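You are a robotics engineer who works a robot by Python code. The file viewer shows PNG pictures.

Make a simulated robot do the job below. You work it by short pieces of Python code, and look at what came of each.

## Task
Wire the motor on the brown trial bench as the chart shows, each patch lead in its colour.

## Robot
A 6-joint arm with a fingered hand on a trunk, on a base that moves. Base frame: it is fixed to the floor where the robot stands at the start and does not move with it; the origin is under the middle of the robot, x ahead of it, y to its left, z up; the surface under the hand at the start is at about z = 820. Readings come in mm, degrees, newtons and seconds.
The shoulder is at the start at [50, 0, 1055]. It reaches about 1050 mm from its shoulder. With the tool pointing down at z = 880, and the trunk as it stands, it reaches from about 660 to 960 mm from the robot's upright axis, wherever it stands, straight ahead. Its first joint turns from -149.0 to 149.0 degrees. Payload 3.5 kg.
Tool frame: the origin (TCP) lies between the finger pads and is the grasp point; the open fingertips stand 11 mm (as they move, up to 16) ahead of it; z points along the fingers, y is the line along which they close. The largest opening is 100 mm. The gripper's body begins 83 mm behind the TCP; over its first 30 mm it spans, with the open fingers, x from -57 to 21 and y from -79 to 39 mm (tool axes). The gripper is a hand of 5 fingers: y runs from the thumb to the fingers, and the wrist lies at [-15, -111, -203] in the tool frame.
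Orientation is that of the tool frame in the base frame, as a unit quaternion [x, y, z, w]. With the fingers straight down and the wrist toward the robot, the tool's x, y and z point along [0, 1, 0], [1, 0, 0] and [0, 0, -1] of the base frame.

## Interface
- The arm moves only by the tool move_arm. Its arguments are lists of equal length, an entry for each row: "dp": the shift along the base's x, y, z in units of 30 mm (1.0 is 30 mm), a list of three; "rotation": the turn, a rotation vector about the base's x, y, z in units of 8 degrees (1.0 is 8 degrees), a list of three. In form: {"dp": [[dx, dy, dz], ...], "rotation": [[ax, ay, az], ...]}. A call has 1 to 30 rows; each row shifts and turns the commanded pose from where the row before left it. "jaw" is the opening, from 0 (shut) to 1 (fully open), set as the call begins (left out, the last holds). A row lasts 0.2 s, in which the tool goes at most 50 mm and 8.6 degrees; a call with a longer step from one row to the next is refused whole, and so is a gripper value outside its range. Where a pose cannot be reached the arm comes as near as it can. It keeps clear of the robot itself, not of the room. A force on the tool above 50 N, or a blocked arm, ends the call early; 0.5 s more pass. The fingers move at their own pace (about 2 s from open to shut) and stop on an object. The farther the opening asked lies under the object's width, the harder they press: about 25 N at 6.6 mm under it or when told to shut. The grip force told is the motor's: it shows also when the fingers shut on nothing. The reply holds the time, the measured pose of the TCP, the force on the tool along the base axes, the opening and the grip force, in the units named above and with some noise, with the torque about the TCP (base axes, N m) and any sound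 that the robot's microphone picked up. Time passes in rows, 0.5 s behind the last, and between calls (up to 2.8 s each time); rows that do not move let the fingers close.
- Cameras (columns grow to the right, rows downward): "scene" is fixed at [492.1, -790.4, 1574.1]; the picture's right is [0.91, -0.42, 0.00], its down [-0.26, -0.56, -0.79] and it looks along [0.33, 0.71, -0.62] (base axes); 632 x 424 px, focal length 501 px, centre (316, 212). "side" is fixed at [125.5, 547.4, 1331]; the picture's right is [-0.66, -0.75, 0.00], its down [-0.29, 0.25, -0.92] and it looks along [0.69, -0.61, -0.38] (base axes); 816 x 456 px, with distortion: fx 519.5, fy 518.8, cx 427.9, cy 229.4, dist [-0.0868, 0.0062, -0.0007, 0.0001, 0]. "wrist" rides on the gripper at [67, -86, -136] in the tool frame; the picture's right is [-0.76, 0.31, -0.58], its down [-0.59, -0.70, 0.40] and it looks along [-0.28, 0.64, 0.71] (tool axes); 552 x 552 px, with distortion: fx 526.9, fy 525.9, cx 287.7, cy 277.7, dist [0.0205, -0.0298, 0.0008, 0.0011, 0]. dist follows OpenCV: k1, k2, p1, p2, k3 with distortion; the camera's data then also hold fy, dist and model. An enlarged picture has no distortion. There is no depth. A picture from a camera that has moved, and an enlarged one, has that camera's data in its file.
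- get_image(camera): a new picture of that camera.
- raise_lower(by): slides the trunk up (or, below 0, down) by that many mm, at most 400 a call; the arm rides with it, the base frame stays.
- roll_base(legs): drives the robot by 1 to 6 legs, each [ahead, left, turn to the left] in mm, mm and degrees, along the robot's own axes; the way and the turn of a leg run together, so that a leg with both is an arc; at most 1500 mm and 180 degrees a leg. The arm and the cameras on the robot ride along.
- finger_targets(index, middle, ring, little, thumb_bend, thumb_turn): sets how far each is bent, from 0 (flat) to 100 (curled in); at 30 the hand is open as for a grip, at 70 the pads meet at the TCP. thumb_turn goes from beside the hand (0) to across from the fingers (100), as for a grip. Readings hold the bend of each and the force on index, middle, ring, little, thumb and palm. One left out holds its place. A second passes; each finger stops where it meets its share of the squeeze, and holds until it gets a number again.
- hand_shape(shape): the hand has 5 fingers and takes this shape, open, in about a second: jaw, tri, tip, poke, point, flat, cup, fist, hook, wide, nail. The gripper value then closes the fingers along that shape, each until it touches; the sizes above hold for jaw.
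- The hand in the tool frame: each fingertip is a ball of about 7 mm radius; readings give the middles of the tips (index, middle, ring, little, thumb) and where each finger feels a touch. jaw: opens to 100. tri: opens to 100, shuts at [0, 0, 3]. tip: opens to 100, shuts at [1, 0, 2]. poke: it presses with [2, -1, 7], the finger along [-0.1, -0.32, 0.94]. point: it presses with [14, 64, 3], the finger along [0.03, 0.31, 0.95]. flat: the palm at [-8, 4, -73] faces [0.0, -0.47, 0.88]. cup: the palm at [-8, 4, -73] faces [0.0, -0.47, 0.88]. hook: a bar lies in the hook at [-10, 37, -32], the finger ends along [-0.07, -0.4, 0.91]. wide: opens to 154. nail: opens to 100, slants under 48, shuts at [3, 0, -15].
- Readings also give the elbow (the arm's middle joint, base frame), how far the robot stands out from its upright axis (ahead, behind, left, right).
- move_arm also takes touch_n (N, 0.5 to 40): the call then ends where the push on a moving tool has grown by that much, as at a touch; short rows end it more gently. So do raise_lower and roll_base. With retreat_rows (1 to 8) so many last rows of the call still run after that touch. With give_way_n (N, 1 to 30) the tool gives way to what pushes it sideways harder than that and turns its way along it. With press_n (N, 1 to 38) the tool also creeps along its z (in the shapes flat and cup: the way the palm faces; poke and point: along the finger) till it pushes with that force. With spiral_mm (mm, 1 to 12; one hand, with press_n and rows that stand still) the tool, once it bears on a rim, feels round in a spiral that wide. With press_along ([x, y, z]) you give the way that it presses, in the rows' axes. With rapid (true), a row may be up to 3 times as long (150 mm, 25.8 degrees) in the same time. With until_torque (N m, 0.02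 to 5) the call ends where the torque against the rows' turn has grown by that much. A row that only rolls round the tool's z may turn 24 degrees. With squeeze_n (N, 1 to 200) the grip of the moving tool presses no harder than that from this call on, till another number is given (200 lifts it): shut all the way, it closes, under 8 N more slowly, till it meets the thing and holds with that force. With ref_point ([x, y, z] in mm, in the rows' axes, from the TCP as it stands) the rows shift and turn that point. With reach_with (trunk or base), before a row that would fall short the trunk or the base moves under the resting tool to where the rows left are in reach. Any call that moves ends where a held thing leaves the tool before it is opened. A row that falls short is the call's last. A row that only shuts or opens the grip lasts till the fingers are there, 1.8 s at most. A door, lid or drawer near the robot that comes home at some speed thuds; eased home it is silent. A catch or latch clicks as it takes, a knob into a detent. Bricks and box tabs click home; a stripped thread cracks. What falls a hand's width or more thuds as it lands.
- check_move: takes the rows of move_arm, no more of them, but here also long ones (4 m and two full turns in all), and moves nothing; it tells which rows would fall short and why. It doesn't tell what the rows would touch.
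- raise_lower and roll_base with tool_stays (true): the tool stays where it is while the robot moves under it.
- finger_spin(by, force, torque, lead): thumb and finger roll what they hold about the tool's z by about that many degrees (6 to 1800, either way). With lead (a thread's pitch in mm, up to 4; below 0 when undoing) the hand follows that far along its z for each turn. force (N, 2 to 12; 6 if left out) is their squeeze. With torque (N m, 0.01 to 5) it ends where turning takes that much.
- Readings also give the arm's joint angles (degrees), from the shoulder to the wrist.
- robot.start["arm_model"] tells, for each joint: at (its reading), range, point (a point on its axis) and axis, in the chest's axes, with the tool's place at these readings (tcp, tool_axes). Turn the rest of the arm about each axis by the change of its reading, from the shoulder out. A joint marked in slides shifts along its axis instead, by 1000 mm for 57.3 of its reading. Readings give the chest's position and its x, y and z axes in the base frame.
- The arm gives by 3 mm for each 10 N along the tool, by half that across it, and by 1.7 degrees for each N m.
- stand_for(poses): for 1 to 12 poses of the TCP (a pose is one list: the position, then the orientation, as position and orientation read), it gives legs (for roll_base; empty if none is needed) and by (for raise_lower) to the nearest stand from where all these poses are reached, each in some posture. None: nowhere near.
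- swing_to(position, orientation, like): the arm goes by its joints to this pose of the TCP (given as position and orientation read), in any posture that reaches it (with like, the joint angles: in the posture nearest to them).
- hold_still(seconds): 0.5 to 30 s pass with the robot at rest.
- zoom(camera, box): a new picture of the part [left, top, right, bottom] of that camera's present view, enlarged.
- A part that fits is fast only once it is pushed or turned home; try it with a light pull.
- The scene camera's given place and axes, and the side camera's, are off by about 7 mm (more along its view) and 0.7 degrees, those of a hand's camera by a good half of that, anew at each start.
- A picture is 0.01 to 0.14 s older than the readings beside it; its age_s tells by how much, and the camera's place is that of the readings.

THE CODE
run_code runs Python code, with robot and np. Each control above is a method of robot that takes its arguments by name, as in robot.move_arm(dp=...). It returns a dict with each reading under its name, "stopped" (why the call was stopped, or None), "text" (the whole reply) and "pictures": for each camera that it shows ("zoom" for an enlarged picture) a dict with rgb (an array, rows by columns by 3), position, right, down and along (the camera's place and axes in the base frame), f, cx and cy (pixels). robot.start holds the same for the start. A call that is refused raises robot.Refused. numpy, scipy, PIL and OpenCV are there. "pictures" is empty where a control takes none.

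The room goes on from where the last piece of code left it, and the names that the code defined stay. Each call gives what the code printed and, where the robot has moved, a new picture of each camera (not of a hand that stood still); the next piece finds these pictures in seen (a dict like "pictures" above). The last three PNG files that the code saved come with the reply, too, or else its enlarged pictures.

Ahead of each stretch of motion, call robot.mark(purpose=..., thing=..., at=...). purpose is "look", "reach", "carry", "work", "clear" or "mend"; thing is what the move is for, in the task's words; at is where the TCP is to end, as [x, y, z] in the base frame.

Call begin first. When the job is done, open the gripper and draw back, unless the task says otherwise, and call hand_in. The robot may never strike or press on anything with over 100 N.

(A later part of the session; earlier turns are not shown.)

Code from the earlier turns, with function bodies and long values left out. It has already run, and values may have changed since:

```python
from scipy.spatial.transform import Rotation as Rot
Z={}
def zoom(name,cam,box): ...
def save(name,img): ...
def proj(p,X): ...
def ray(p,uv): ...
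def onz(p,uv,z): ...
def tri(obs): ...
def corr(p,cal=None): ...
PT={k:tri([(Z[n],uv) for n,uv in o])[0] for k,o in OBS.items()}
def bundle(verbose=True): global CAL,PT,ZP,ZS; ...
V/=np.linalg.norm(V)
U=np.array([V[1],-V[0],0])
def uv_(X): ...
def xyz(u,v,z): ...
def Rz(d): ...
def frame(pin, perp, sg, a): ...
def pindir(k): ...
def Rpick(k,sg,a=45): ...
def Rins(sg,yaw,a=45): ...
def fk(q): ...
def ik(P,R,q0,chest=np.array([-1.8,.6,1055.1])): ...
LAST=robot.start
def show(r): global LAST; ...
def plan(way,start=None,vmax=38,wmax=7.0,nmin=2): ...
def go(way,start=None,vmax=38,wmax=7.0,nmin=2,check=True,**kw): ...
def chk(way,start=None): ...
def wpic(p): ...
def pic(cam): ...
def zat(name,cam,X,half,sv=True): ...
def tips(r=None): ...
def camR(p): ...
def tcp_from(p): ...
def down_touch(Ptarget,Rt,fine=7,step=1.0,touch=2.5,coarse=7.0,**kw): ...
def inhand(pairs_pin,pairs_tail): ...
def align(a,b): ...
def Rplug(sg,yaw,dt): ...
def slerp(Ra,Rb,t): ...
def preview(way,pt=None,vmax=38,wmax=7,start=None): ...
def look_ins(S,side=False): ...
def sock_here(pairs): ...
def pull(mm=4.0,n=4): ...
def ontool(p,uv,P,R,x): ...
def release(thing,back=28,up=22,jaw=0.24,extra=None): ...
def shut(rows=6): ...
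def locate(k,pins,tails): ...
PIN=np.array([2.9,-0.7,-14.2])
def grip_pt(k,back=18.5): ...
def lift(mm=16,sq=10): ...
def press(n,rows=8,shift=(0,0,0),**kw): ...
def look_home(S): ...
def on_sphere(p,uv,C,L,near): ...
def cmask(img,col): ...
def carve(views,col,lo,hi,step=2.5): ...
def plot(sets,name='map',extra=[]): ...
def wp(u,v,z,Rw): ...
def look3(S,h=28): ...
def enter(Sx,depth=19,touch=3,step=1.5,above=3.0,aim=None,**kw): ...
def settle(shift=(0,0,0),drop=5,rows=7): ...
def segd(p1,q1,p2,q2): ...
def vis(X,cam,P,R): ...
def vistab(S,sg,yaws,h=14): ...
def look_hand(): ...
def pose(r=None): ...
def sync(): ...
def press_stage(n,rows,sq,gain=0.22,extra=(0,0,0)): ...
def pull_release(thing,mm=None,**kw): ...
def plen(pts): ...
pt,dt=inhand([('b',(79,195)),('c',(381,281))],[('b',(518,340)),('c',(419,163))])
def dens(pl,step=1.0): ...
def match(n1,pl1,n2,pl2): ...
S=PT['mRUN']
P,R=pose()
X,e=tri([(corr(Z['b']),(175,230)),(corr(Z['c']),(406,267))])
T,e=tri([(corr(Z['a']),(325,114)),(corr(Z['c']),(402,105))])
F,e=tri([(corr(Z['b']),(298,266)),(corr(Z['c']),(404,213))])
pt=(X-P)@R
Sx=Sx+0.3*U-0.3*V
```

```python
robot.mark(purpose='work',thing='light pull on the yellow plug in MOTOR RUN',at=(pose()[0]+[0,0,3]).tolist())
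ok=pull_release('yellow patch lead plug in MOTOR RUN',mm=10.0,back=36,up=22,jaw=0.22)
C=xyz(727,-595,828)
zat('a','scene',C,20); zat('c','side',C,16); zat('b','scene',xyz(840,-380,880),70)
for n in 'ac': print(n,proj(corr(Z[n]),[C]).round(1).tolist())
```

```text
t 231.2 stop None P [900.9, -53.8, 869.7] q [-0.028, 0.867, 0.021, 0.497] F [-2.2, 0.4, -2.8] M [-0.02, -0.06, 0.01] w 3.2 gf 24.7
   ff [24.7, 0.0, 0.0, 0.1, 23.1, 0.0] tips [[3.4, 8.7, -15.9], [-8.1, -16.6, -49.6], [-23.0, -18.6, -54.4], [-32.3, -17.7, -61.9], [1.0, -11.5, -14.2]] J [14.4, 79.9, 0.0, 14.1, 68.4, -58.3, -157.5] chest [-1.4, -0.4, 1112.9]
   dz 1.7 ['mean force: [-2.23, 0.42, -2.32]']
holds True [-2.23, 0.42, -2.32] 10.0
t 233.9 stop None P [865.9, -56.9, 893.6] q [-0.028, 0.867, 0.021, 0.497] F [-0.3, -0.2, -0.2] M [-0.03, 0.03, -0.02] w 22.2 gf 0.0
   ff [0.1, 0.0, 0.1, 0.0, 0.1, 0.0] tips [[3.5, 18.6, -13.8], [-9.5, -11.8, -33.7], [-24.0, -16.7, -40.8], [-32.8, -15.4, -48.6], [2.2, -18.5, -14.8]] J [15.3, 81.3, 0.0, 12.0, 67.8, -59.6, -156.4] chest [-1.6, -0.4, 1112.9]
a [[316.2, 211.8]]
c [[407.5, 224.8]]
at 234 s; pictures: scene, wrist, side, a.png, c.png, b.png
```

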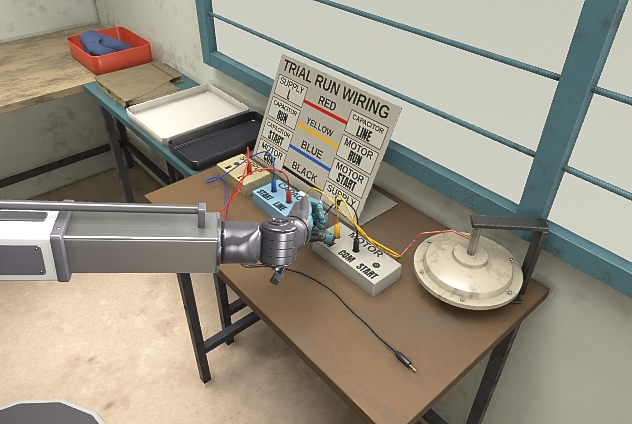

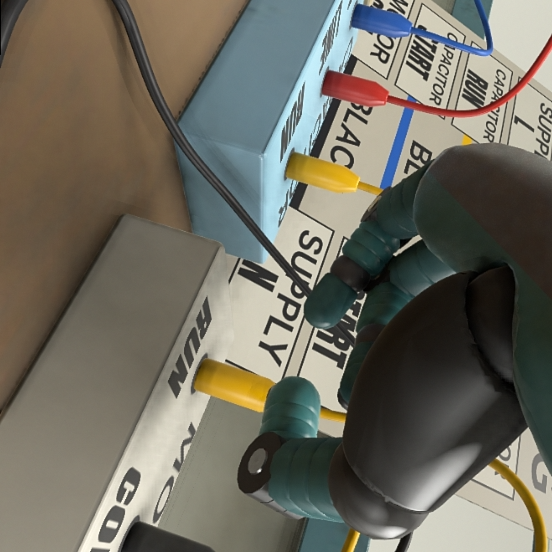

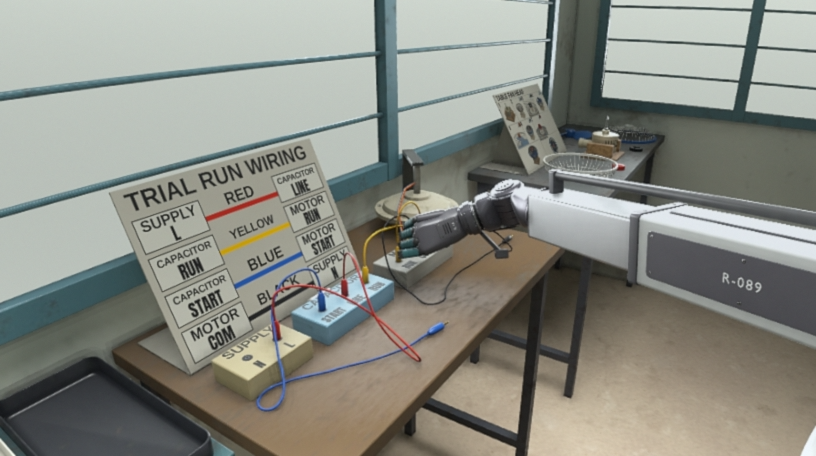

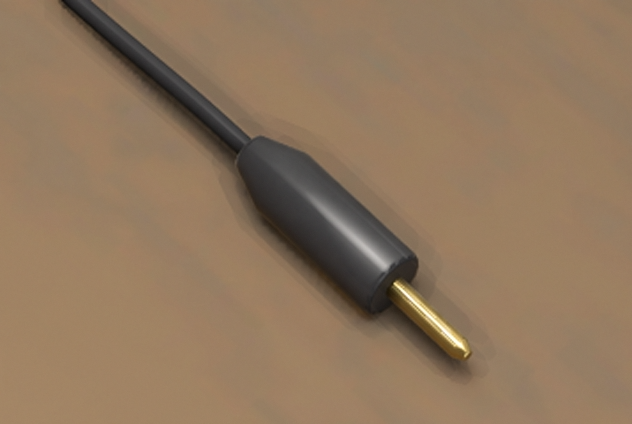

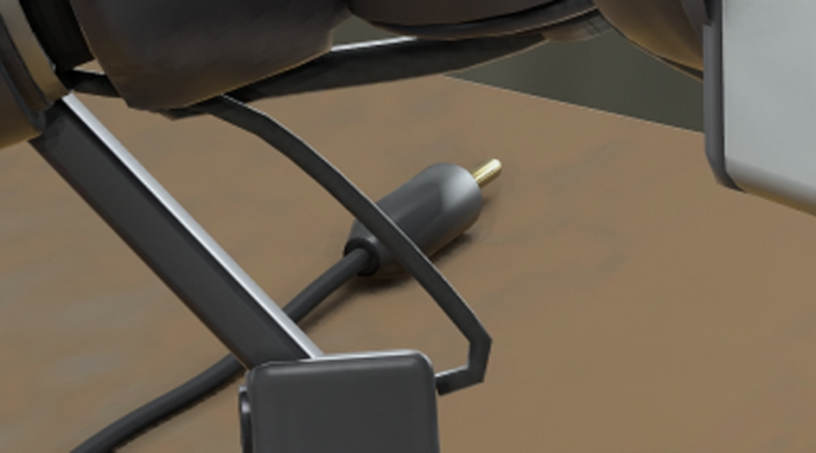

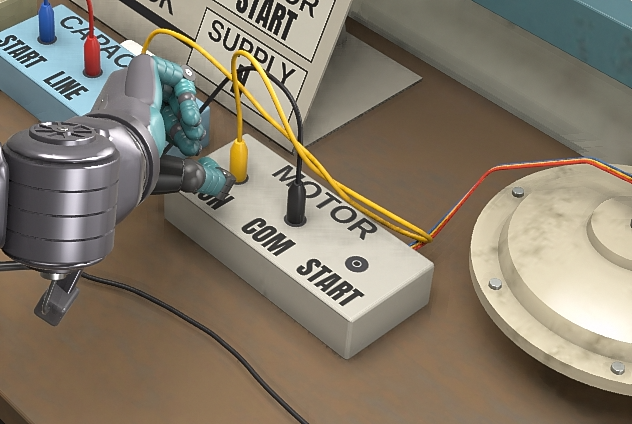

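```python
locate('K2',[('a',(468,354)),('c',(499,162))],[('a',(250,150)),('c',(361,257))])
zat('a','side',xyz(671,-165,828),18); zat('b','side',xyz(760,-20,870),80); zat('c','scene',xyz(780,0,880),45)
print(proj(corr(Z['a']),[xyz(671,-165,828)]))
sc=corr({**robot.start['pictures']['scene'],'cam':'scene'}); sd=corr({**robot.start['pictures']['side'],'cam':'side'})
X,e=tri([(sc,(208,236)),(sd,(419,360))]); print(uv_(X),e)
print(robot.start['arm_model'])
```

```text
K2 [ 724.85 -629.81  827.89] [0.01 0.01] [ 728.4  -578.97  827.4 ] [0.08 0.08] 50.96374287738252
[[407.56 225.99]]
[643.16 -78.39 828.87] [np.float64(1.8301021937596342), np.float64(1.8301021937596835)]
{'at': [7.79, 123.04, 0.0, 12.41, 4.69, -86.31, -6.53], 'range': [[-147.0, 147.0], [38.0, 138.0], [0.0, 0.0], [0.0, 19.0], [-164.0, 164.0], [-115.0, 115.0], [-172.0, 172.0]], 'point': [[50.5, -0.4, -129.7], [50.6, -0.5, 0.3], [349.7, -41.5, 196.4], [546.3, -68.5, 325.3], [546.3, -68.5, 325.3], [629.4, -79.9, 379.7], [668.5, -79.8, 327.8]], 'axis': [[-0.0005, 0.0005, -1.0], [-0.1355, -0.9908, -0.0004], [0.0, 0.0, 0.0], [0.8309, -0.1139, 0.5447], [0.8309, -0.1139, 0.5447], [-0.091, -0.9935, -0.0689], [0.6014, 0.0004, -0.799]], 'slides': [False, False, False, True, False, False, False], 'tcp': [740.5, -64.8, 176.7], 'tool_axes': [[0.0001, 1.0, 0.0005], [1.0, -0.0001, -0.0006], [-0.0006, 0.0005, -1.0]]}
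at 234 s; pictures: a.png, b.png, c.png
```

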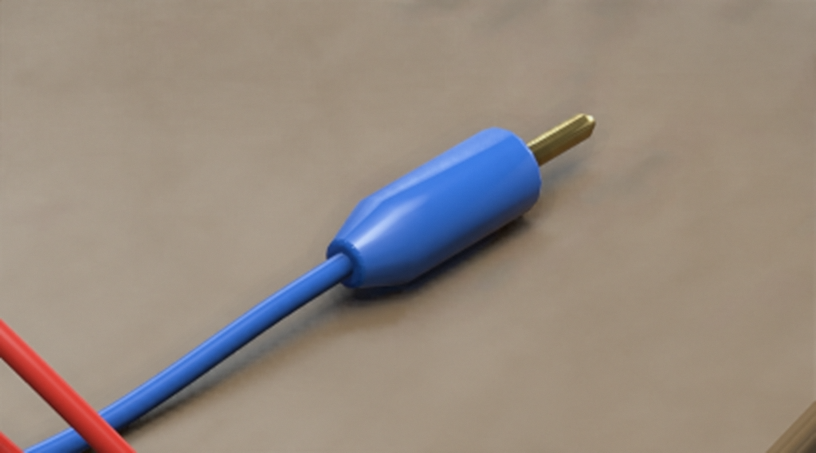

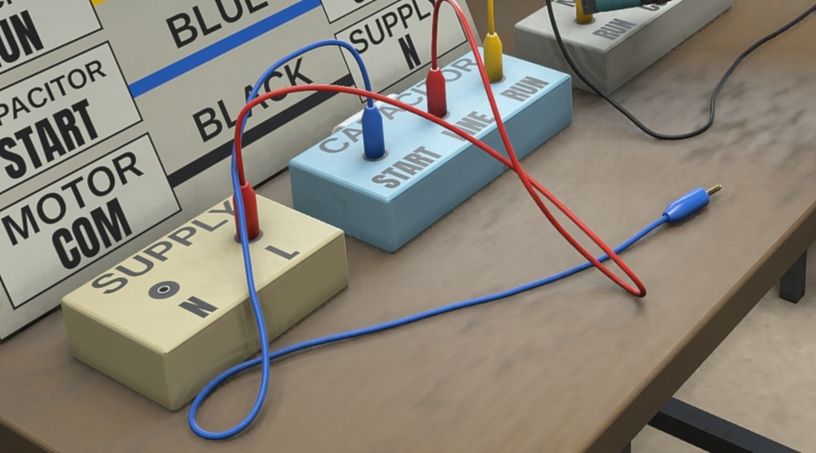

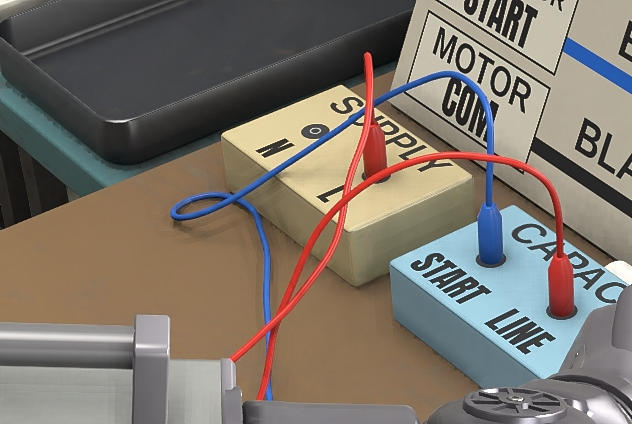

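```python
ca=corr(Z['a'])
PT['B1p']=onz(ca,(594,121),827.8); PT['B1t']=onz(ca,(344,262),827.8)
print(uv_(PT['B1p']),uv_(PT['B1t']),np.linalg.norm(PT['B1p']-PT['B1t']),uv_(pindir('B1')))
print('red L strand'); match('c',[(368,56),(366,110),(355,160),(343,215),(322,270),(290,305),(255,342),(235,360)],'b',[(246,185),(238,140),(245,110),(275,91),(330,88),(380,97),(440,122),(500,155),(550,195),(600,240),(640,283),(643,295)])
print('red LINE strand'); match('c',[(560,250),(550,190),(500,160),(430,158),(370,180),(320,230),(285,300),(262,395)],'b',[(436,70),(434,30),(442,0),(462,10),(480,60),(500,120),(522,175),(560,225),(600,265),(635,293)])
print('blue'); match('c',[(490,200),(488,120),(450,75),(400,88),(355,117),(290,160),(235,197),(178,216)],'b',[(372,105),(362,60),(335,42),(290,55),(250,90),(235,150),(240,220),(255,300),(266,360),(258,410),(220,437),(192,420)])
G=grip_pt('B1',17.5); Rg=Rpick('B1',-1,50); g=uv_(G)
P,R=pose(); print(np.degrees(Rot.from_matrix(Rg@R.T).magnitude()))
Pt=xyz(g[0],g[1],839)-Rg@PIN
print(ik(Pt,Rg,np.array([15,80,0,10,30,-80,60.]),np.array(LAST['chest position'])).round())
```

```text
[ 662.59 -202.34  827.8 ] [ 673.89 -152.98  827.8 ] 50.62780350481386 [-0.22 -0.97  0.  ]
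red L strand
(368, 56) [[837.0, 26.0, 941.0], [831.0, 16.0, 948.0]]
(366, 110) [[838.0, 34.0, 904.0], [804.0, -19.0, 942.0]]
(355, 160) [[783.0, -38.0, 930.0]]
(343, 215) [[763.0, -55.0, 914.0]]
(322, 270) [[740.0, -68.0, 898.0]]
(290, 305) [[718.0, -70.0, 888.0]]
(255, 342) [[696.0, -71.0, 877.0]]
(235, 360) [[684.0, -70.0, 871.0]]
red LINE strand
(560, 250) [[839.0, -133.0, 899.0], [824.0, -153.0, 917.0]]
(550, 190) [[835.0, -132.0, 937.0], [829.0, -139.0, 943.0]]
(500, 160) [[818.0, -115.0, 954.0], [815.0, -118.0, 956.0]]
(430, 158) [[797.0, -86.0, 949.0], [786.0, -102.0, 962.0]]
(370, 180) [[762.0, -84.0, 950.0]]
(320, 230) [[739.0, -71.0, 924.0]]
(285, 300) [[718.0, -66.0, 889.0]]
(262, 395) [[692.0, -78.0, 849.0]]
blue
(490, 200) [[840.0, -74.0, 899.0], [891.0, -3.0, 841.0]]
(488, 120) [[849.0, -64.0, 939.0], [888.0, -8.0, 897.0]]
(450, 75) [[851.0, -30.0, 950.0], [867.0, -5.0, 932.0]]
(400, 88) [[815.0, -35.0, 959.0], [853.0, 22.0, 917.0]]
(355, 117) [[793.0, -26.0, 946.0], [835.0, 41.0, 897.0]]
(290, 160) [[805.0, 64.0, 870.0]]
(235, 197) [[778.0, 82.0, 849.0]]
(178, 216) [[755.0, 108.0, 832.0], [763.0, 123.0, 821.0]]
91.01859560951266
[-16.  76.   0.   5. -62. -56.  23.]
at 234 s; pictures: none, as the robot has not moved
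```

```python
P,R=pose()
def chk(way):
    P,R=pose(); dp=[];dr=[]
    for Pw,Rw in way:
        dp.append(((Pw-P)/30).tolist()); dr.append((np.degrees(Rot.from_matrix(Rw@R.T).as_rotvec())/8).tolist()); P,R=Pw,Rw
    print(robot.check_move(dp=dp,rotation=dr)['text'].split('\nat ')[0][:900])
way=[wp(760,-290,925,slerp(R,Rg,.15)),wp(700,-235,925,slerp(R,Rg,.6)),wp(g[0]+2,g[1]-10,885,slerp(R,Rg,.95)),wp(g[0],g[1],858,Rg),(Pt,Rg)]
preview(way,vmax=25,wmax=7)
chk(way+[wp(630,-160,852,Rg),wp(592,-115,854,Rg),wp(590,-40,865,Rg),wp(640,50,940,Rg),wp(760,100,1020,Rg),wp(870,60,1050,Rg)])
print(LAST['text'][:1800])
```

```text
0 pinch [ 796. -294.  903.] pin  cam [ 642. -344.  909.] wrist [ 620. -365. 1013.] little [ 795. -263.  964.] [  15.   82.   11.   68.  -58. -155.]
2 pinch [ 762. -291.  925.] pin  cam [ 602. -310.  932.] wrist [ 577. -329. 1036.] little [ 768. -261.  986.] [  15.   83.    8.   64.  -49. -147.]
4 pinch [ 736. -276.  925.] pin  cam [ 576. -259.  935.] wrist [ 549. -274. 1039.] little [ 750. -250.  987.] [  11.   83.    5.   57.  -35. -133.]
6 pinch [ 718. -257.  925.] pin  cam [ 565. -203.  938.] wrist [ 537. -215. 1043.] little [ 737. -237.  987.] [   6.   82.    3.   35.  -22. -105.]
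8 pinch [ 702. -237.  925.] pin  cam [ 566. -150.  942.] wrist [ 538. -157. 1047.] little [ 727. -223.  987.] [ -0.  83.   2. -14. -20. -49.]
10 pinch [ 687. -215.  918.] pin  cam [578. -97. 939.] wrist [ 549. -100. 1044.] little [ 715. -209.  980.] [ -7.  82.   2. -47. -32.  -9.]
12 pinch [ 675. -190.  897.] pin  cam [598. -50. 924.] wrist [ 571.  -49. 1029.] little [ 705. -193.  959.] [-12.  81.   3. -57. -47.  10.]
14 pinch [ 670. -170.  862.] pin  cam [617. -20. 891.] wrist [592. -16. 997.] little [ 700. -179.  923.] [-16.  78.   4. -61. -57.  21.]
16 pinch [ 670. -170.  839.] pin  cam [617. -20. 868.] wrist [592. -16. 974.] little [ 700. -179.  900.] [-16.  76.   5. -62. -56.  23.]
every row is in reach
every row is in reach
fingertips at the last pose, as now bent (base frame): [[839.0, 301.0, 1050.0], [807.0, 307.0, 1071.0], [803.0, 303.0, 1088.0], [803.0, 303.0, 1100.0], [801.0, 299.0, 1051.0]]
clock: 233.9
position: [865.9, -56.9, 893.6]
orientation: [-0.028, 0.867, 0.021, 0.497]
ft_force: [-0.3, -0.2, -0.2]
moment: [-0.03, 0.03, -0.02]
gripper_width: 22.2
finger_force: 0.0
shape: nail
bend: [72.0, 91.0, 93.0, 96.0, 48.0, 100.0]
finger forces: [0.1, 0.0, 0.1, 0.0, 0.1, 0.0]
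fingertips: [[3.5, 18.6, -13.8], [-9.5, -11.8, -33.7], [-24.0, -16.7, -40.8], [-32.8, -15.4, -48.6], [2.2, -18.5, -14.8]]
joint angles: [15.3, 81.3, 0.0, 12.0, 67.8, -59.6, -156.4]
elbow: [609.6, -154.3, 1023.4]
joints allow a turn about the tool's z of: [90.0, -40.0]
trunk travel left (down, up): [-608.0, 102.0]
robot x, y, heading: [2.5, 1.3, -0.2]
stands out: [868.0, 310.0, 310.0, 310.0]
chest position: [-1.6, -0.4, 1112.9]
chest axes: [[1.0, 0.0, 0.0004], [0.0, 1.0, -0.0003], [-0.0004, 0.0003, 1.0]]
at 234 s; pictures: scene, wrist, side
```

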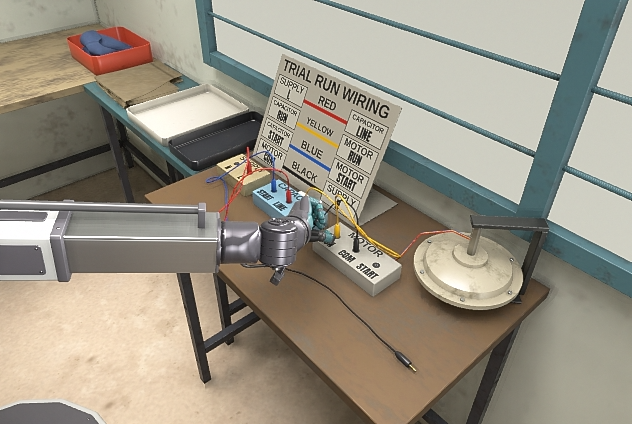

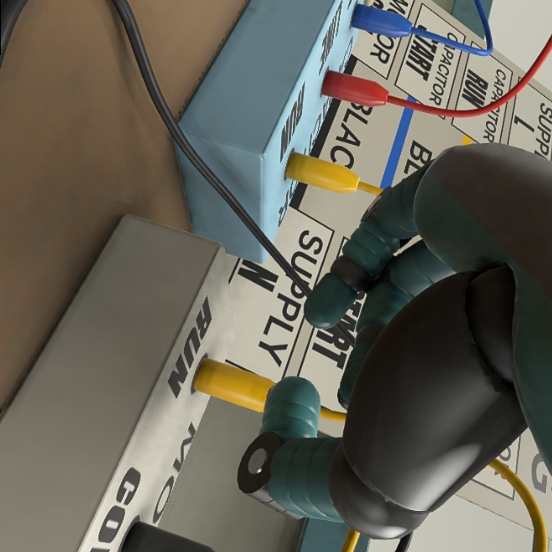

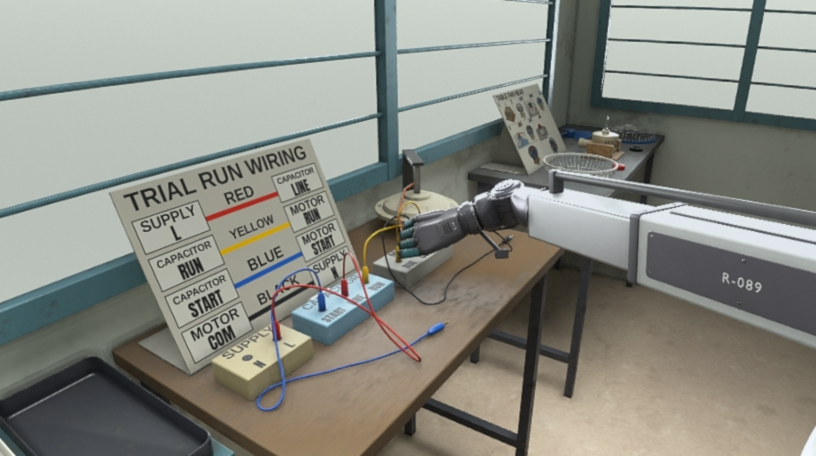

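```python
def pitch(Rw,deg): return Rot.from_rotvec(V*np.radians(deg)).as_matrix()@Rw
way=[wp(760,-290,922,pitch(slerp(R,Rg,.15),6)),wp(700,-240,915,pitch(slerp(R,Rg,.55),18)),wp(g[0]+2,g[1]-10,882,pitch(slerp(R,Rg,.93),5)),wp(g[0],g[1],858,Rg),(Pt,Rg)]
preview(way,vmax=24,wmax=6.5)
q=np.array([-16,76,0,5,-62,-56,23.])
for w in [wp(630,-160,852,Rg),wp(592,-115,854,Rg),wp(590,-40,865,Rg),wp(640,50,940,Rg),wp(760,100,1020,Rg),wp(870,60,1050,Rg),wp(900,-100,1050,Rg)]:
    q=ik(*w,q,np.array(LAST['chest position'])); print(q.round(1))
```

```text
0 pinch [ 796. -294.  902.] pin  cam [ 643. -344.  910.] wrist [ 622. -366. 1014.] little [ 796. -263.  963.] [  15.   82.   12.   67.  -58. -155.]
2 pinch [ 766. -292.  921.] pin  cam [ 607. -315.  942.] wrist [ 592. -335. 1048.] little [ 776. -262.  981.] [  14.   84.    9.   58.  -52. -141.]
4 pinch [ 740. -279.  922.] pin  cam [ 582. -270.  959.] wrist [ 575. -285. 1066.] little [ 762. -252.  981.] [  11.   86.    7.   43.  -44. -121.]
6 pinch [ 719. -262.  920.] pin  cam [ 572. -219.  972.] wrist [ 573. -231. 1080.] little [ 753. -239.  975.] [  6.  87.   5.  20. -40. -95.]
8 pinch [ 703. -244.  916.] pin  cam [ 572. -169.  975.] wrist [ 577. -178. 1083.] little [ 744. -227.  968.] [  1.  87.   4.  -3. -40. -67.]
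10 pinch [ 689. -224.  910.] pin  cam [ 576. -121.  963.] wrist [ 578. -127. 1072.] little [ 732. -214.  962.] [ -4.  86.   4. -24. -42. -40.]
12 pinch [ 679. -201.  899.] pin  cam [587. -74. 941.] wrist [ 580.  -76. 1050.] little [ 719. -199.  954.] [-10.  83.   3. -43. -46. -13.]
14 pinch [ 672. -180.  882.] pin  cam [605. -36. 915.] wrist [ 589.  -33. 1022.] little [ 707. -185.  940.] [-14.  80.   4. -56. -54.   9.]
16 pinch [ 670. -170.  846.] pin  cam [617. -20. 875.] wrist [592. -16. 981.] little [ 700. -179.  907.] [-16.  76.   5. -62. -56.  23.]
17 pinch [ 670. -170.  839.] pin  cam [617. -20. 868.] wrist [592. -16. 974.] little [ 700. -179.  900.] [-16.  76.   5. -62. -56.  23.]
every row is in reach
[-17.2  76.    0.    2.3 -62.1 -56.7  23.7]
[-22.8  75.2   0.    0.4 -62.6 -61.2  27.4]
[-31.7  76.8   0.    0.9 -61.7 -69.6  30.3]
[-39.2  86.1  -0.    4.6 -59.4 -80.6  25.7]
[-39.2  93.5  -0.   12.1 -58.5 -84.4  19.3]
[-33.3  95.3  -0.   17.4 -57.4 -80.4  14.7]
[-21.3  95.3  -0.   17.3 -54.6 -70.4   7.8]
at 234 s; pictures: scene, wrist, side
```

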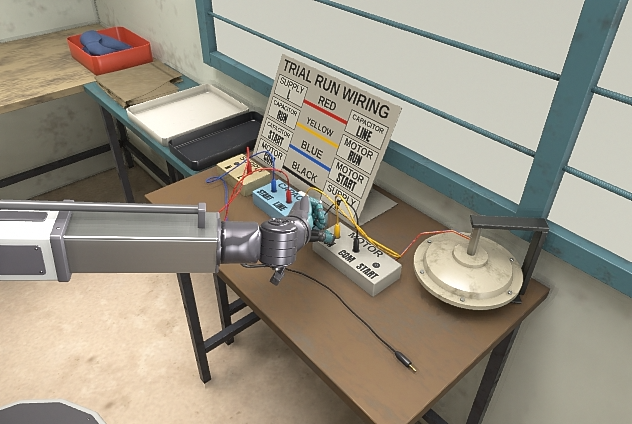

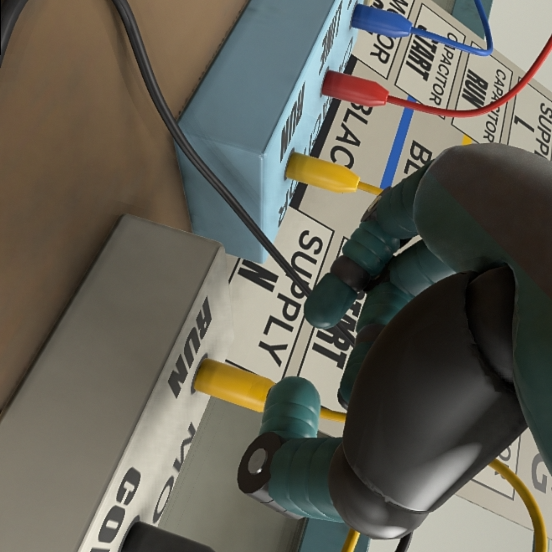

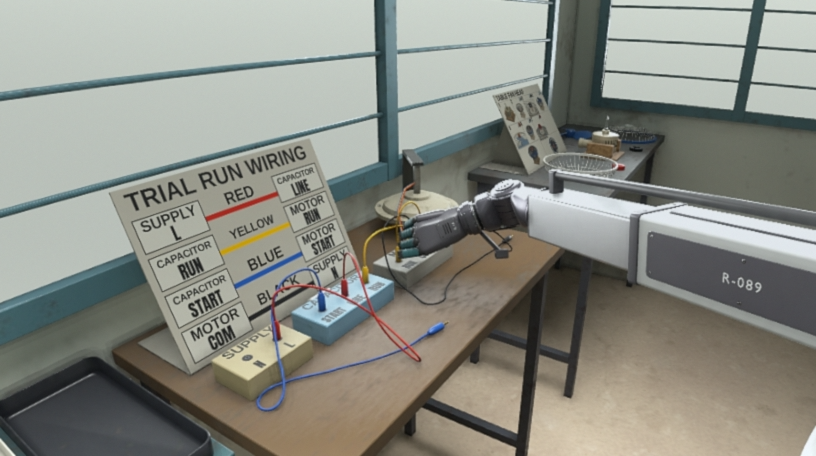

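```python
robot.mark(purpose='reach',thing='blue patch lead, free plug',at=Pt.tolist())
r=go(way,vmax=24,wmax=6.5)
sync()
zat('a','scene',G,22); zat('b','wrist',G,110); zat('c','side',G,22)
T=tips()
for n in 'abc': print(n,proj(corr(Z[n]),[PT['B1p'],PT['B1t'],G,T[0],T[4]]).round(1).tolist())
print([uv_(t) for t in T])
```

```text
t 238.5 stop None P [692.6, 10.5, 833.1] q [0.621, 0.66, -0.29, 0.309] F [-0.1, 0.3, -0.8] M [0.01, -0.01, -0.05] w 22.4 gf 0.1
   ff [0.0, 0.0, 0.0, 0.0, 0.0, 0.1] tips [[3.5, 18.6, -13.8], [-9.5, -11.8, -33.7], [-24.0, -16.7, -40.8], [-32.8, -15.4, -48.6], [2.2, -18.5, -14.8]] J [-15.9, 75.6, 0.0, 4.6, -62.3, -55.3, 23.2] chest [0.1, 1.8, 1112.0]
   rows 18 err [ 0.35 -0.68  1.01] [-0.12 -0.06  0.19]
   settled by [-0.88 -1.14 -1.72]
a [[370.1, 298.8], [288.6, 167.2], [316.2, 211.7], [391.9, 149.9], [240.7, 195.4]]
b [[289.9, 412.0], [266.5, 187.8], [275.8, 276.4], [403.4, 183.9], [334.3, 423.8]]
c [[539.6, 150.2], [335.3, 265.5], [407.6, 224.7], [329.2, 121.9], [486.1, 198.1]]
[array([ 688.93, -174.94,  839.28]), array([ 660.78, -161.48,  861.99]), array([ 655.14, -164.16,  877.66]), array([ 656.47, -164.1 ,  889.42]), array([ 652.72, -166.85,  840.88])]
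at 239 s; pictures: scene, wrist, side, a.png, b.png, c.png
```

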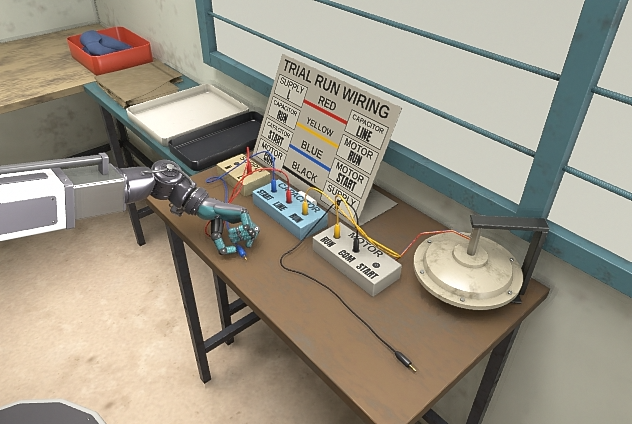

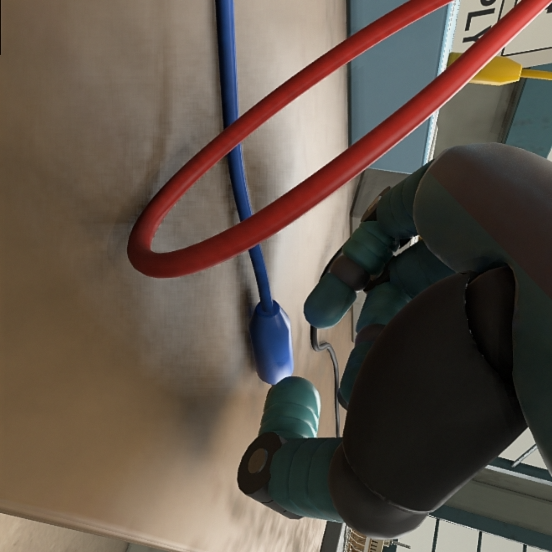

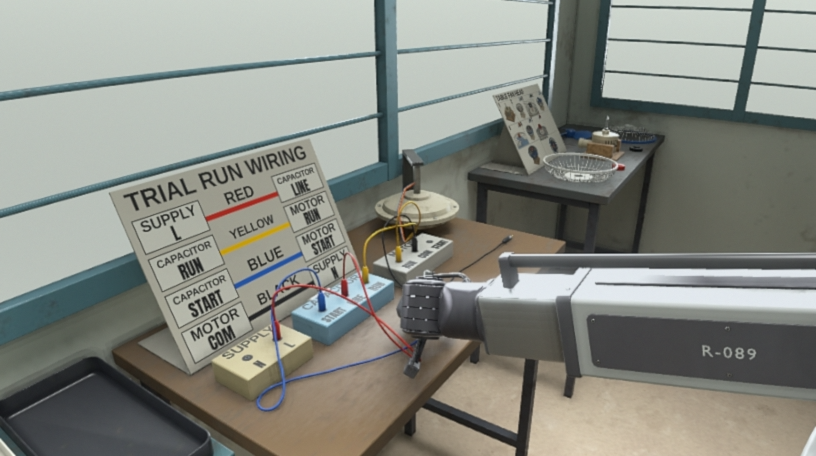

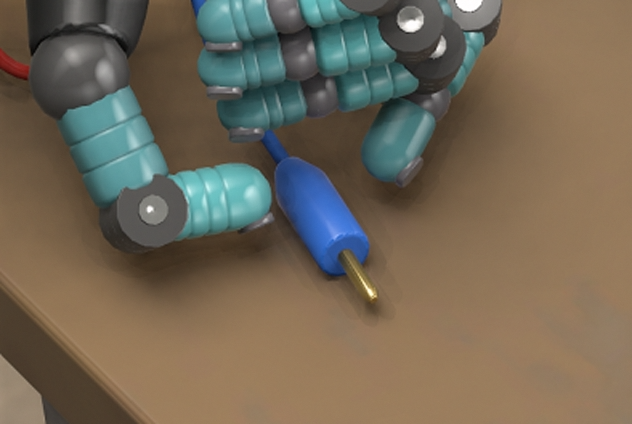

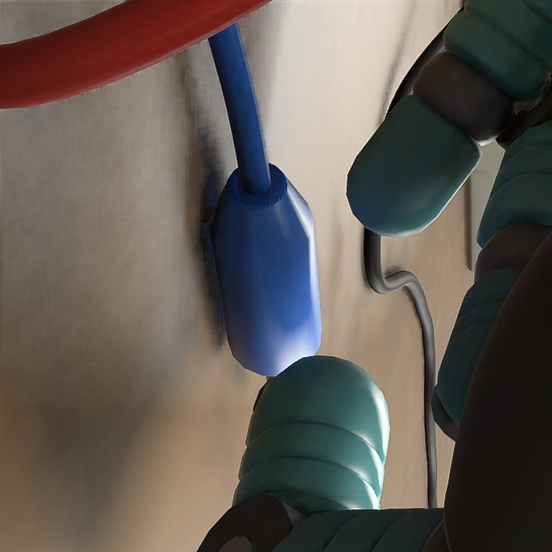

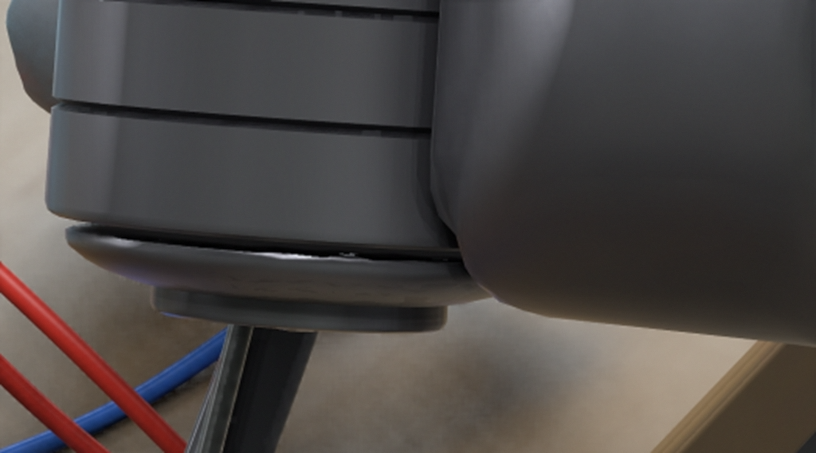

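```python
ca=corr(Z['a'])
PT['B1p']=(PT['B1p']+onz(ca,(373,298),827.8))/2; PT['B1t']=(PT['B1t']+onz(ca,(286,166),827.8))/2
G=grip_pt('B1',17.5)
P,R=pose(); pin=P+R@PIN
sh=(G-pin); sh[2]=0; sh=sh-0.5*R[:,1]*[1,1,0]; print(uv_(sh))
robot.mark(purpose='reach',thing='blue patch lead, free plug',at=(P+sh+[0,0,-11]).tolist())
r=settle(sh,drop=9)
if max(tips()[[0,4]][:,2])<831.5:
    r=shut(rows=10)
zat('a','scene',G,22); zat('b','wrist',G,110)
```

```text
[0.63 2.03 0.  ]
t 240.1 stop None P [692.3, 13.1, 821.1] q [0.621, 0.66, -0.29, 0.309] F [-0.1, -0.2, 2.6] M [0.04, -0.08, -0.03] w 22.3 gf 0.1
   ff [3.2, 0.0, 0.1, 0.0, 0.1, 0.1] tips [[3.6, 17.8, -14.1], [-9.5, -11.8, -33.7], [-24.0, -16.7, -40.8], [-32.8, -15.4, -48.6], [2.2, -18.5, -14.8]] J [-16.1, 74.5, 0.0, 4.8, -63.1, -55.0, 24.6] chest [-0.2, 1.7, 1112.1]
[[6.0, 18.4, -5.8], None, None, None, None] [array([ 688.65, -171.9 ,  827.39]), array([ 653.16, -164.27,  828.88])]
t 242.8 stop None P [692.1, 13.1, 821.4] q [0.621, 0.66, -0.29, 0.309] F [0.3, 0.0, 0.2] M [0.0, 0.02, 0.03] w 8.1 gf 3.0
   ff [4.6, 0.1, 0.0, 0.1, 4.2, 0.0] tips [[4.1, 11.3, -15.0], [-8.0, -16.5, -46.1], [-22.9, -19.4, -53.7], [-31.7, -17.3, -61.0], [2.7, -12.1, -14.7]] J [-16.1, 74.6, 0.0, 4.8, -62.9, -55.0, 24.4] chest [0.0, 1.9, 1112.0]
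[[4.0, 6.4, -14.9], None, None, None, [2.9, -5.6, -14.1]] [array([ 682.34, -169.43,  827.88]), array([ 659.26, -165.38,  828.74])]
at 243 s; pictures: scene, wrist, side, a.png, b.png
```

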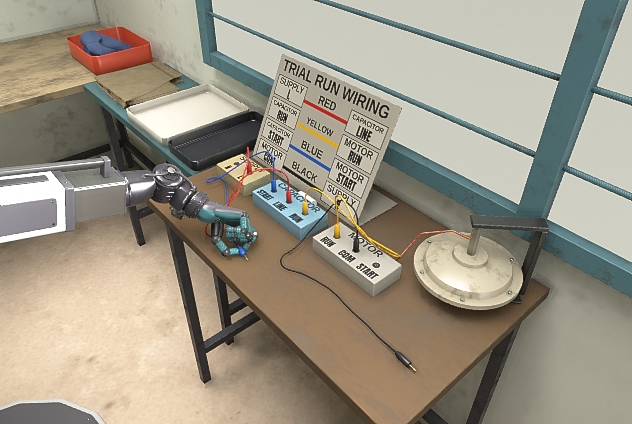

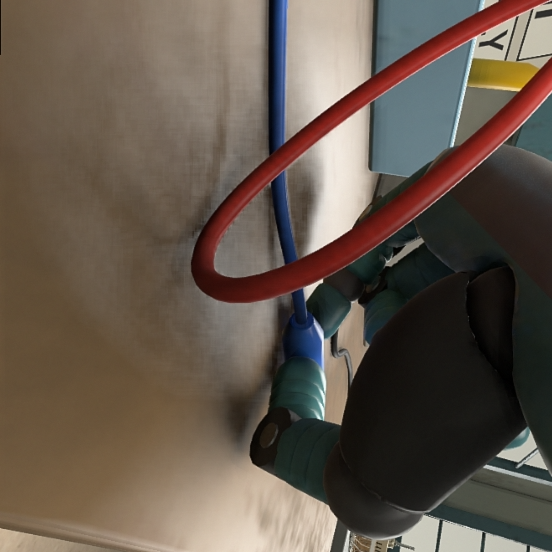

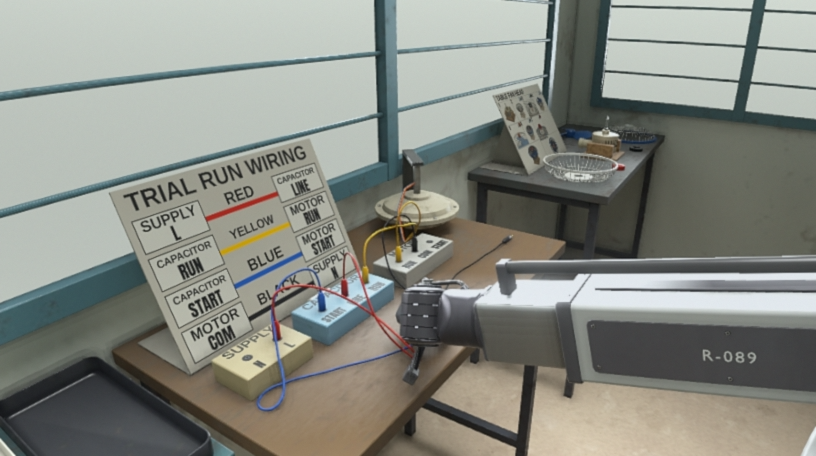

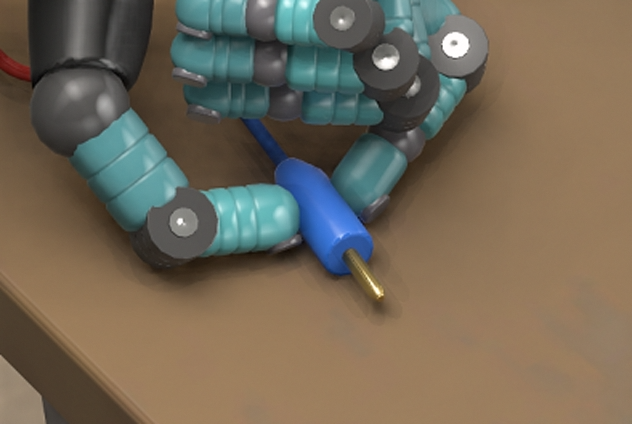

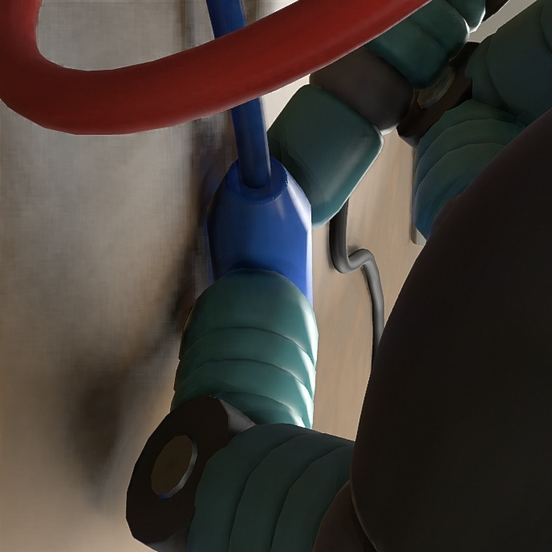

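```python
P,R=pose()
pt=(PT['B1p']-P)@R; dt=pindir('B1')@R
robot.mark(purpose='carry',thing='blue patch lead, free plug to MOTOR START',at=(PT['mSTART']+[0,0,40]).tolist())
r=lift(); sync()
P,R=pose(); C=P+R@(pt-24*dt)
zat('a','scene',C,22); zat('b','wrist',C,95)
for n in 'ab': print(n,'pin,face,tail',proj(corr(Z[n]),[P+R@pt,P+R@(pt-18*dt),P+R@(pt-52*dt)]).round(1).tolist())
```

```text
t 244.1 stop None P [691.4, 12.6, 836.2] q [0.621, 0.66, -0.29, 0.309] F [-0.4, 0.3, -1.1] M [-0.01, 0.01, 0.0] w 7.5 gf 4.0
   ff [4.5, 0.0, 0.1, 0.0, 4.5, 0.0] tips [[4.1, 11.3, -15.0], [-7.2, -15.0, -44.8], [-23.2, -19.0, -50.3], [-32.3, -17.4, -58.9], [2.7, -12.1, -14.7]] J [-16.0, 76.1, 0.0, 4.6, -62.0, -55.6, 22.7] chest [0.1, 1.8, 1112.0]
[[4.0, 5.7, -14.5], None, None, None, [2.9, -6.1, -13.2]]
   settled by [-1.18 -1.8   0.53]
a pin,face,tail [[356.6, 274.8], [326.1, 227.2], [270.3, 140.4]]
b pin,face,tail [[280.4, 380.2], [277.3, 304.2], [269.9, 125.1]]
at 244 s; pictures: scene, wrist, side, a.png, b.png
```

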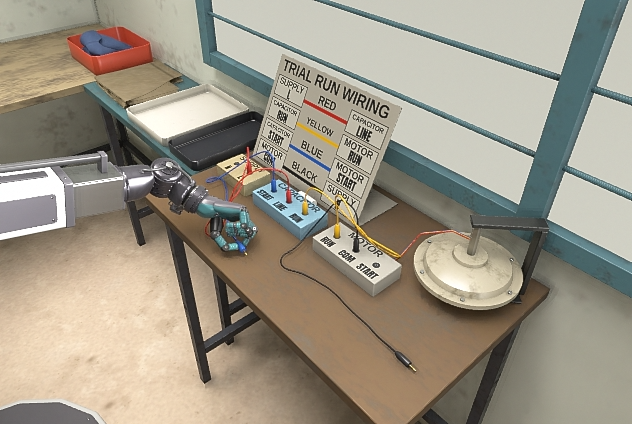

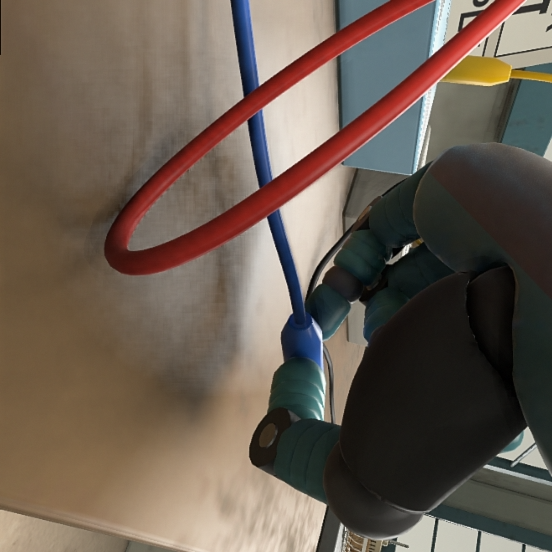

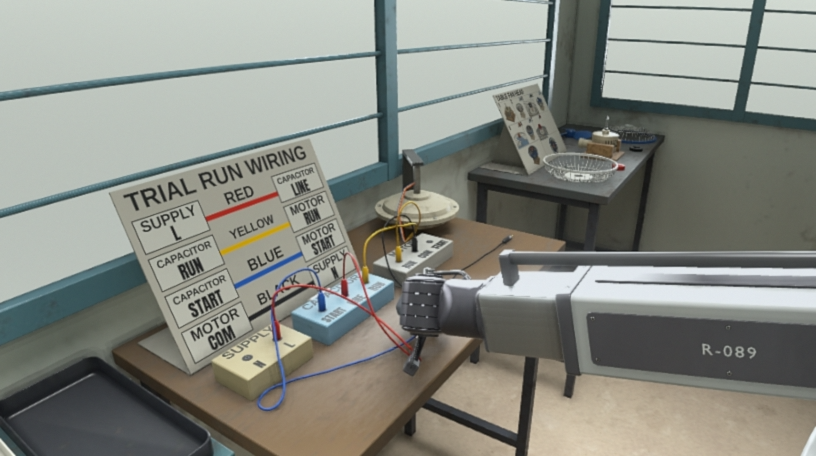

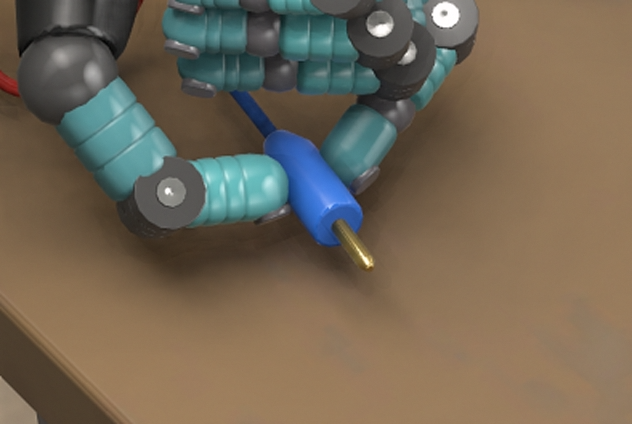

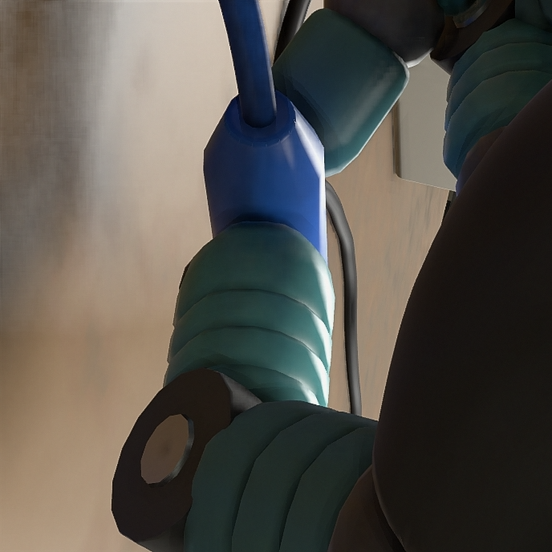

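```python
P,R=pose()
tl,e=tri([(corr(Z['a']),(275,139)),(corr(Z['b']),(259,121))]); print(uv_(tl),e)
pn=on_sphere(corr(Z['a']),(371,266),tl,51.5,P+R@pt); print(uv_(pn))
pt=(pn-P)@R; dt=((pn-tl)/np.linalg.norm(pn-tl))@R; print(pt,dt)
way=[wp(630,-164,850,R),wp(596,-125,852,R),wp(594,-45,862,R),wp(632,45,918,R),wp(720,100,995,R)]
preview(way,pt,vmax=22)
robot.mark(purpose='carry',thing='blue patch lead, free plug round the red loop',at=way[-1][0].tolist())
r=go(way,vmax=22); print(r.get('touch'))
zat('a','scene',xyz(760,30,900),75); zat('c','side',xyz(760,30,900),110)
```

```text
[ 672.34 -153.36  842.31] [np.float64(0.6824750625440456), np.float64(0.6824750625443365)]
[ 669.18 -204.37  848.69]
[-22.43   8.16   8.18] [-0.72  0.16  0.67]
0 pinch [ 661. -170.  845.] pin [ 663. -205.  850.] cam [608. -20. 874.] wrist [583. -16. 980.] little [ 691. -178.  906.] [-16.  76.   4. -62. -56.  23.]
2 pinch [ 627. -163.  850.] pin [ 628. -197.  855.] cam [573. -13. 879.] wrist [549.  -8. 985.] little [ 656. -171.  911.] [-17.  76.   2. -62. -56.  24.]
4 pinch [ 597. -128.  852.] pin [ 599. -163.  857.] cam [544.  22. 881.] wrist [519.  26. 987.] little [ 627. -137.  913.] [-21.  75.   0. -63. -59.  26.]
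6 pinch [590. -87. 856.] pin [ 591. -121.  861.] cam [536.  63. 884.] wrist [512.  68. 990.] little [620. -95. 917.] [-26.  75.   0. -62. -64.  29.]
8 pinch [595. -43. 863.] pin [596. -77. 868.] cam [541. 107. 891.] wrist [517. 112. 997.] little [624. -51. 923.] [-31.  77.   1. -62. -69.  30.]
10 pinch [608.  -5. 880.] pin [609. -40. 885.] cam [554. 145. 909.] wrist [ 530.  149. 1014.] little [638. -14. 941.] [-35.  79.   2. -61. -73.  30.]
12 pinch [624.  29. 905.] pin [625.  -5. 910.] cam [570. 180. 934.] wrist [ 546.  184. 1040.] little [653.  21. 966.] [-38.  82.   3. -60. -77.  28.]
14 pinch [641.  58. 930.] pin [642.  23. 935.] cam [587. 208. 958.] wrist [ 563.  212. 1064.] little [671.  49. 990.] [-40.  85.   5. -60. -81.  27.]
16 pinch [668.  79. 955.] pin [669.  45. 960.] cam [614. 229. 984.] wrist [ 590.  234. 1090.] little [ 697.   71. 1016.] [-41.  88.   7. -59. -83.  25.]
18 pinch [702.  95. 982.] pin [703.  60. 987.] cam [ 649.  245. 1011.] wrist [ 624.  249. 1116.] little [ 732.   86. 1043.] [-41.  90.   9. -59. -84.  23.]
20 pinch [720. 100. 995.] pin [ 721.   65. 1000.] cam [ 666.  250. 1024.] wrist [ 642.  254. 1130.] little [ 750.   92. 1056.] [-41.  92.  10. -59. -84.  22.]
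every row is in reach
t 248.7 stop None P [664.3, 286.1, 988.4] q [0.62, 0.66, -0.291, 0.308] F [0.0, -0.5, -0.7] M [0.03, -0.01, -0.02] w 6.3 gf 4.5
   ff [5.4, 0.1, 0.1, 0.0, 5.2, 0.0] tips [[4.1, 11.3, -15.0], [-7.7, -14.7, -46.8], [-22.3, -17.6, -53.5], [-31.8, -16.8, -59.7], [1.9, -12.6, -15.0]] J [-40.5, 91.6, 0.0, 9.9, -58.8, -84.4, 21.4] chest [-0.7, 1.6, 1112.1]
   rows 21 err [-0.58  1.66  0.28] [-0.03  0.09  0.04]
[[4.0, 5.3, -14.2], None, None, None, [2.4, -6.6, -14.5]]
at 249 s; pictures: scene, wrist, side, a.png, c.png
```

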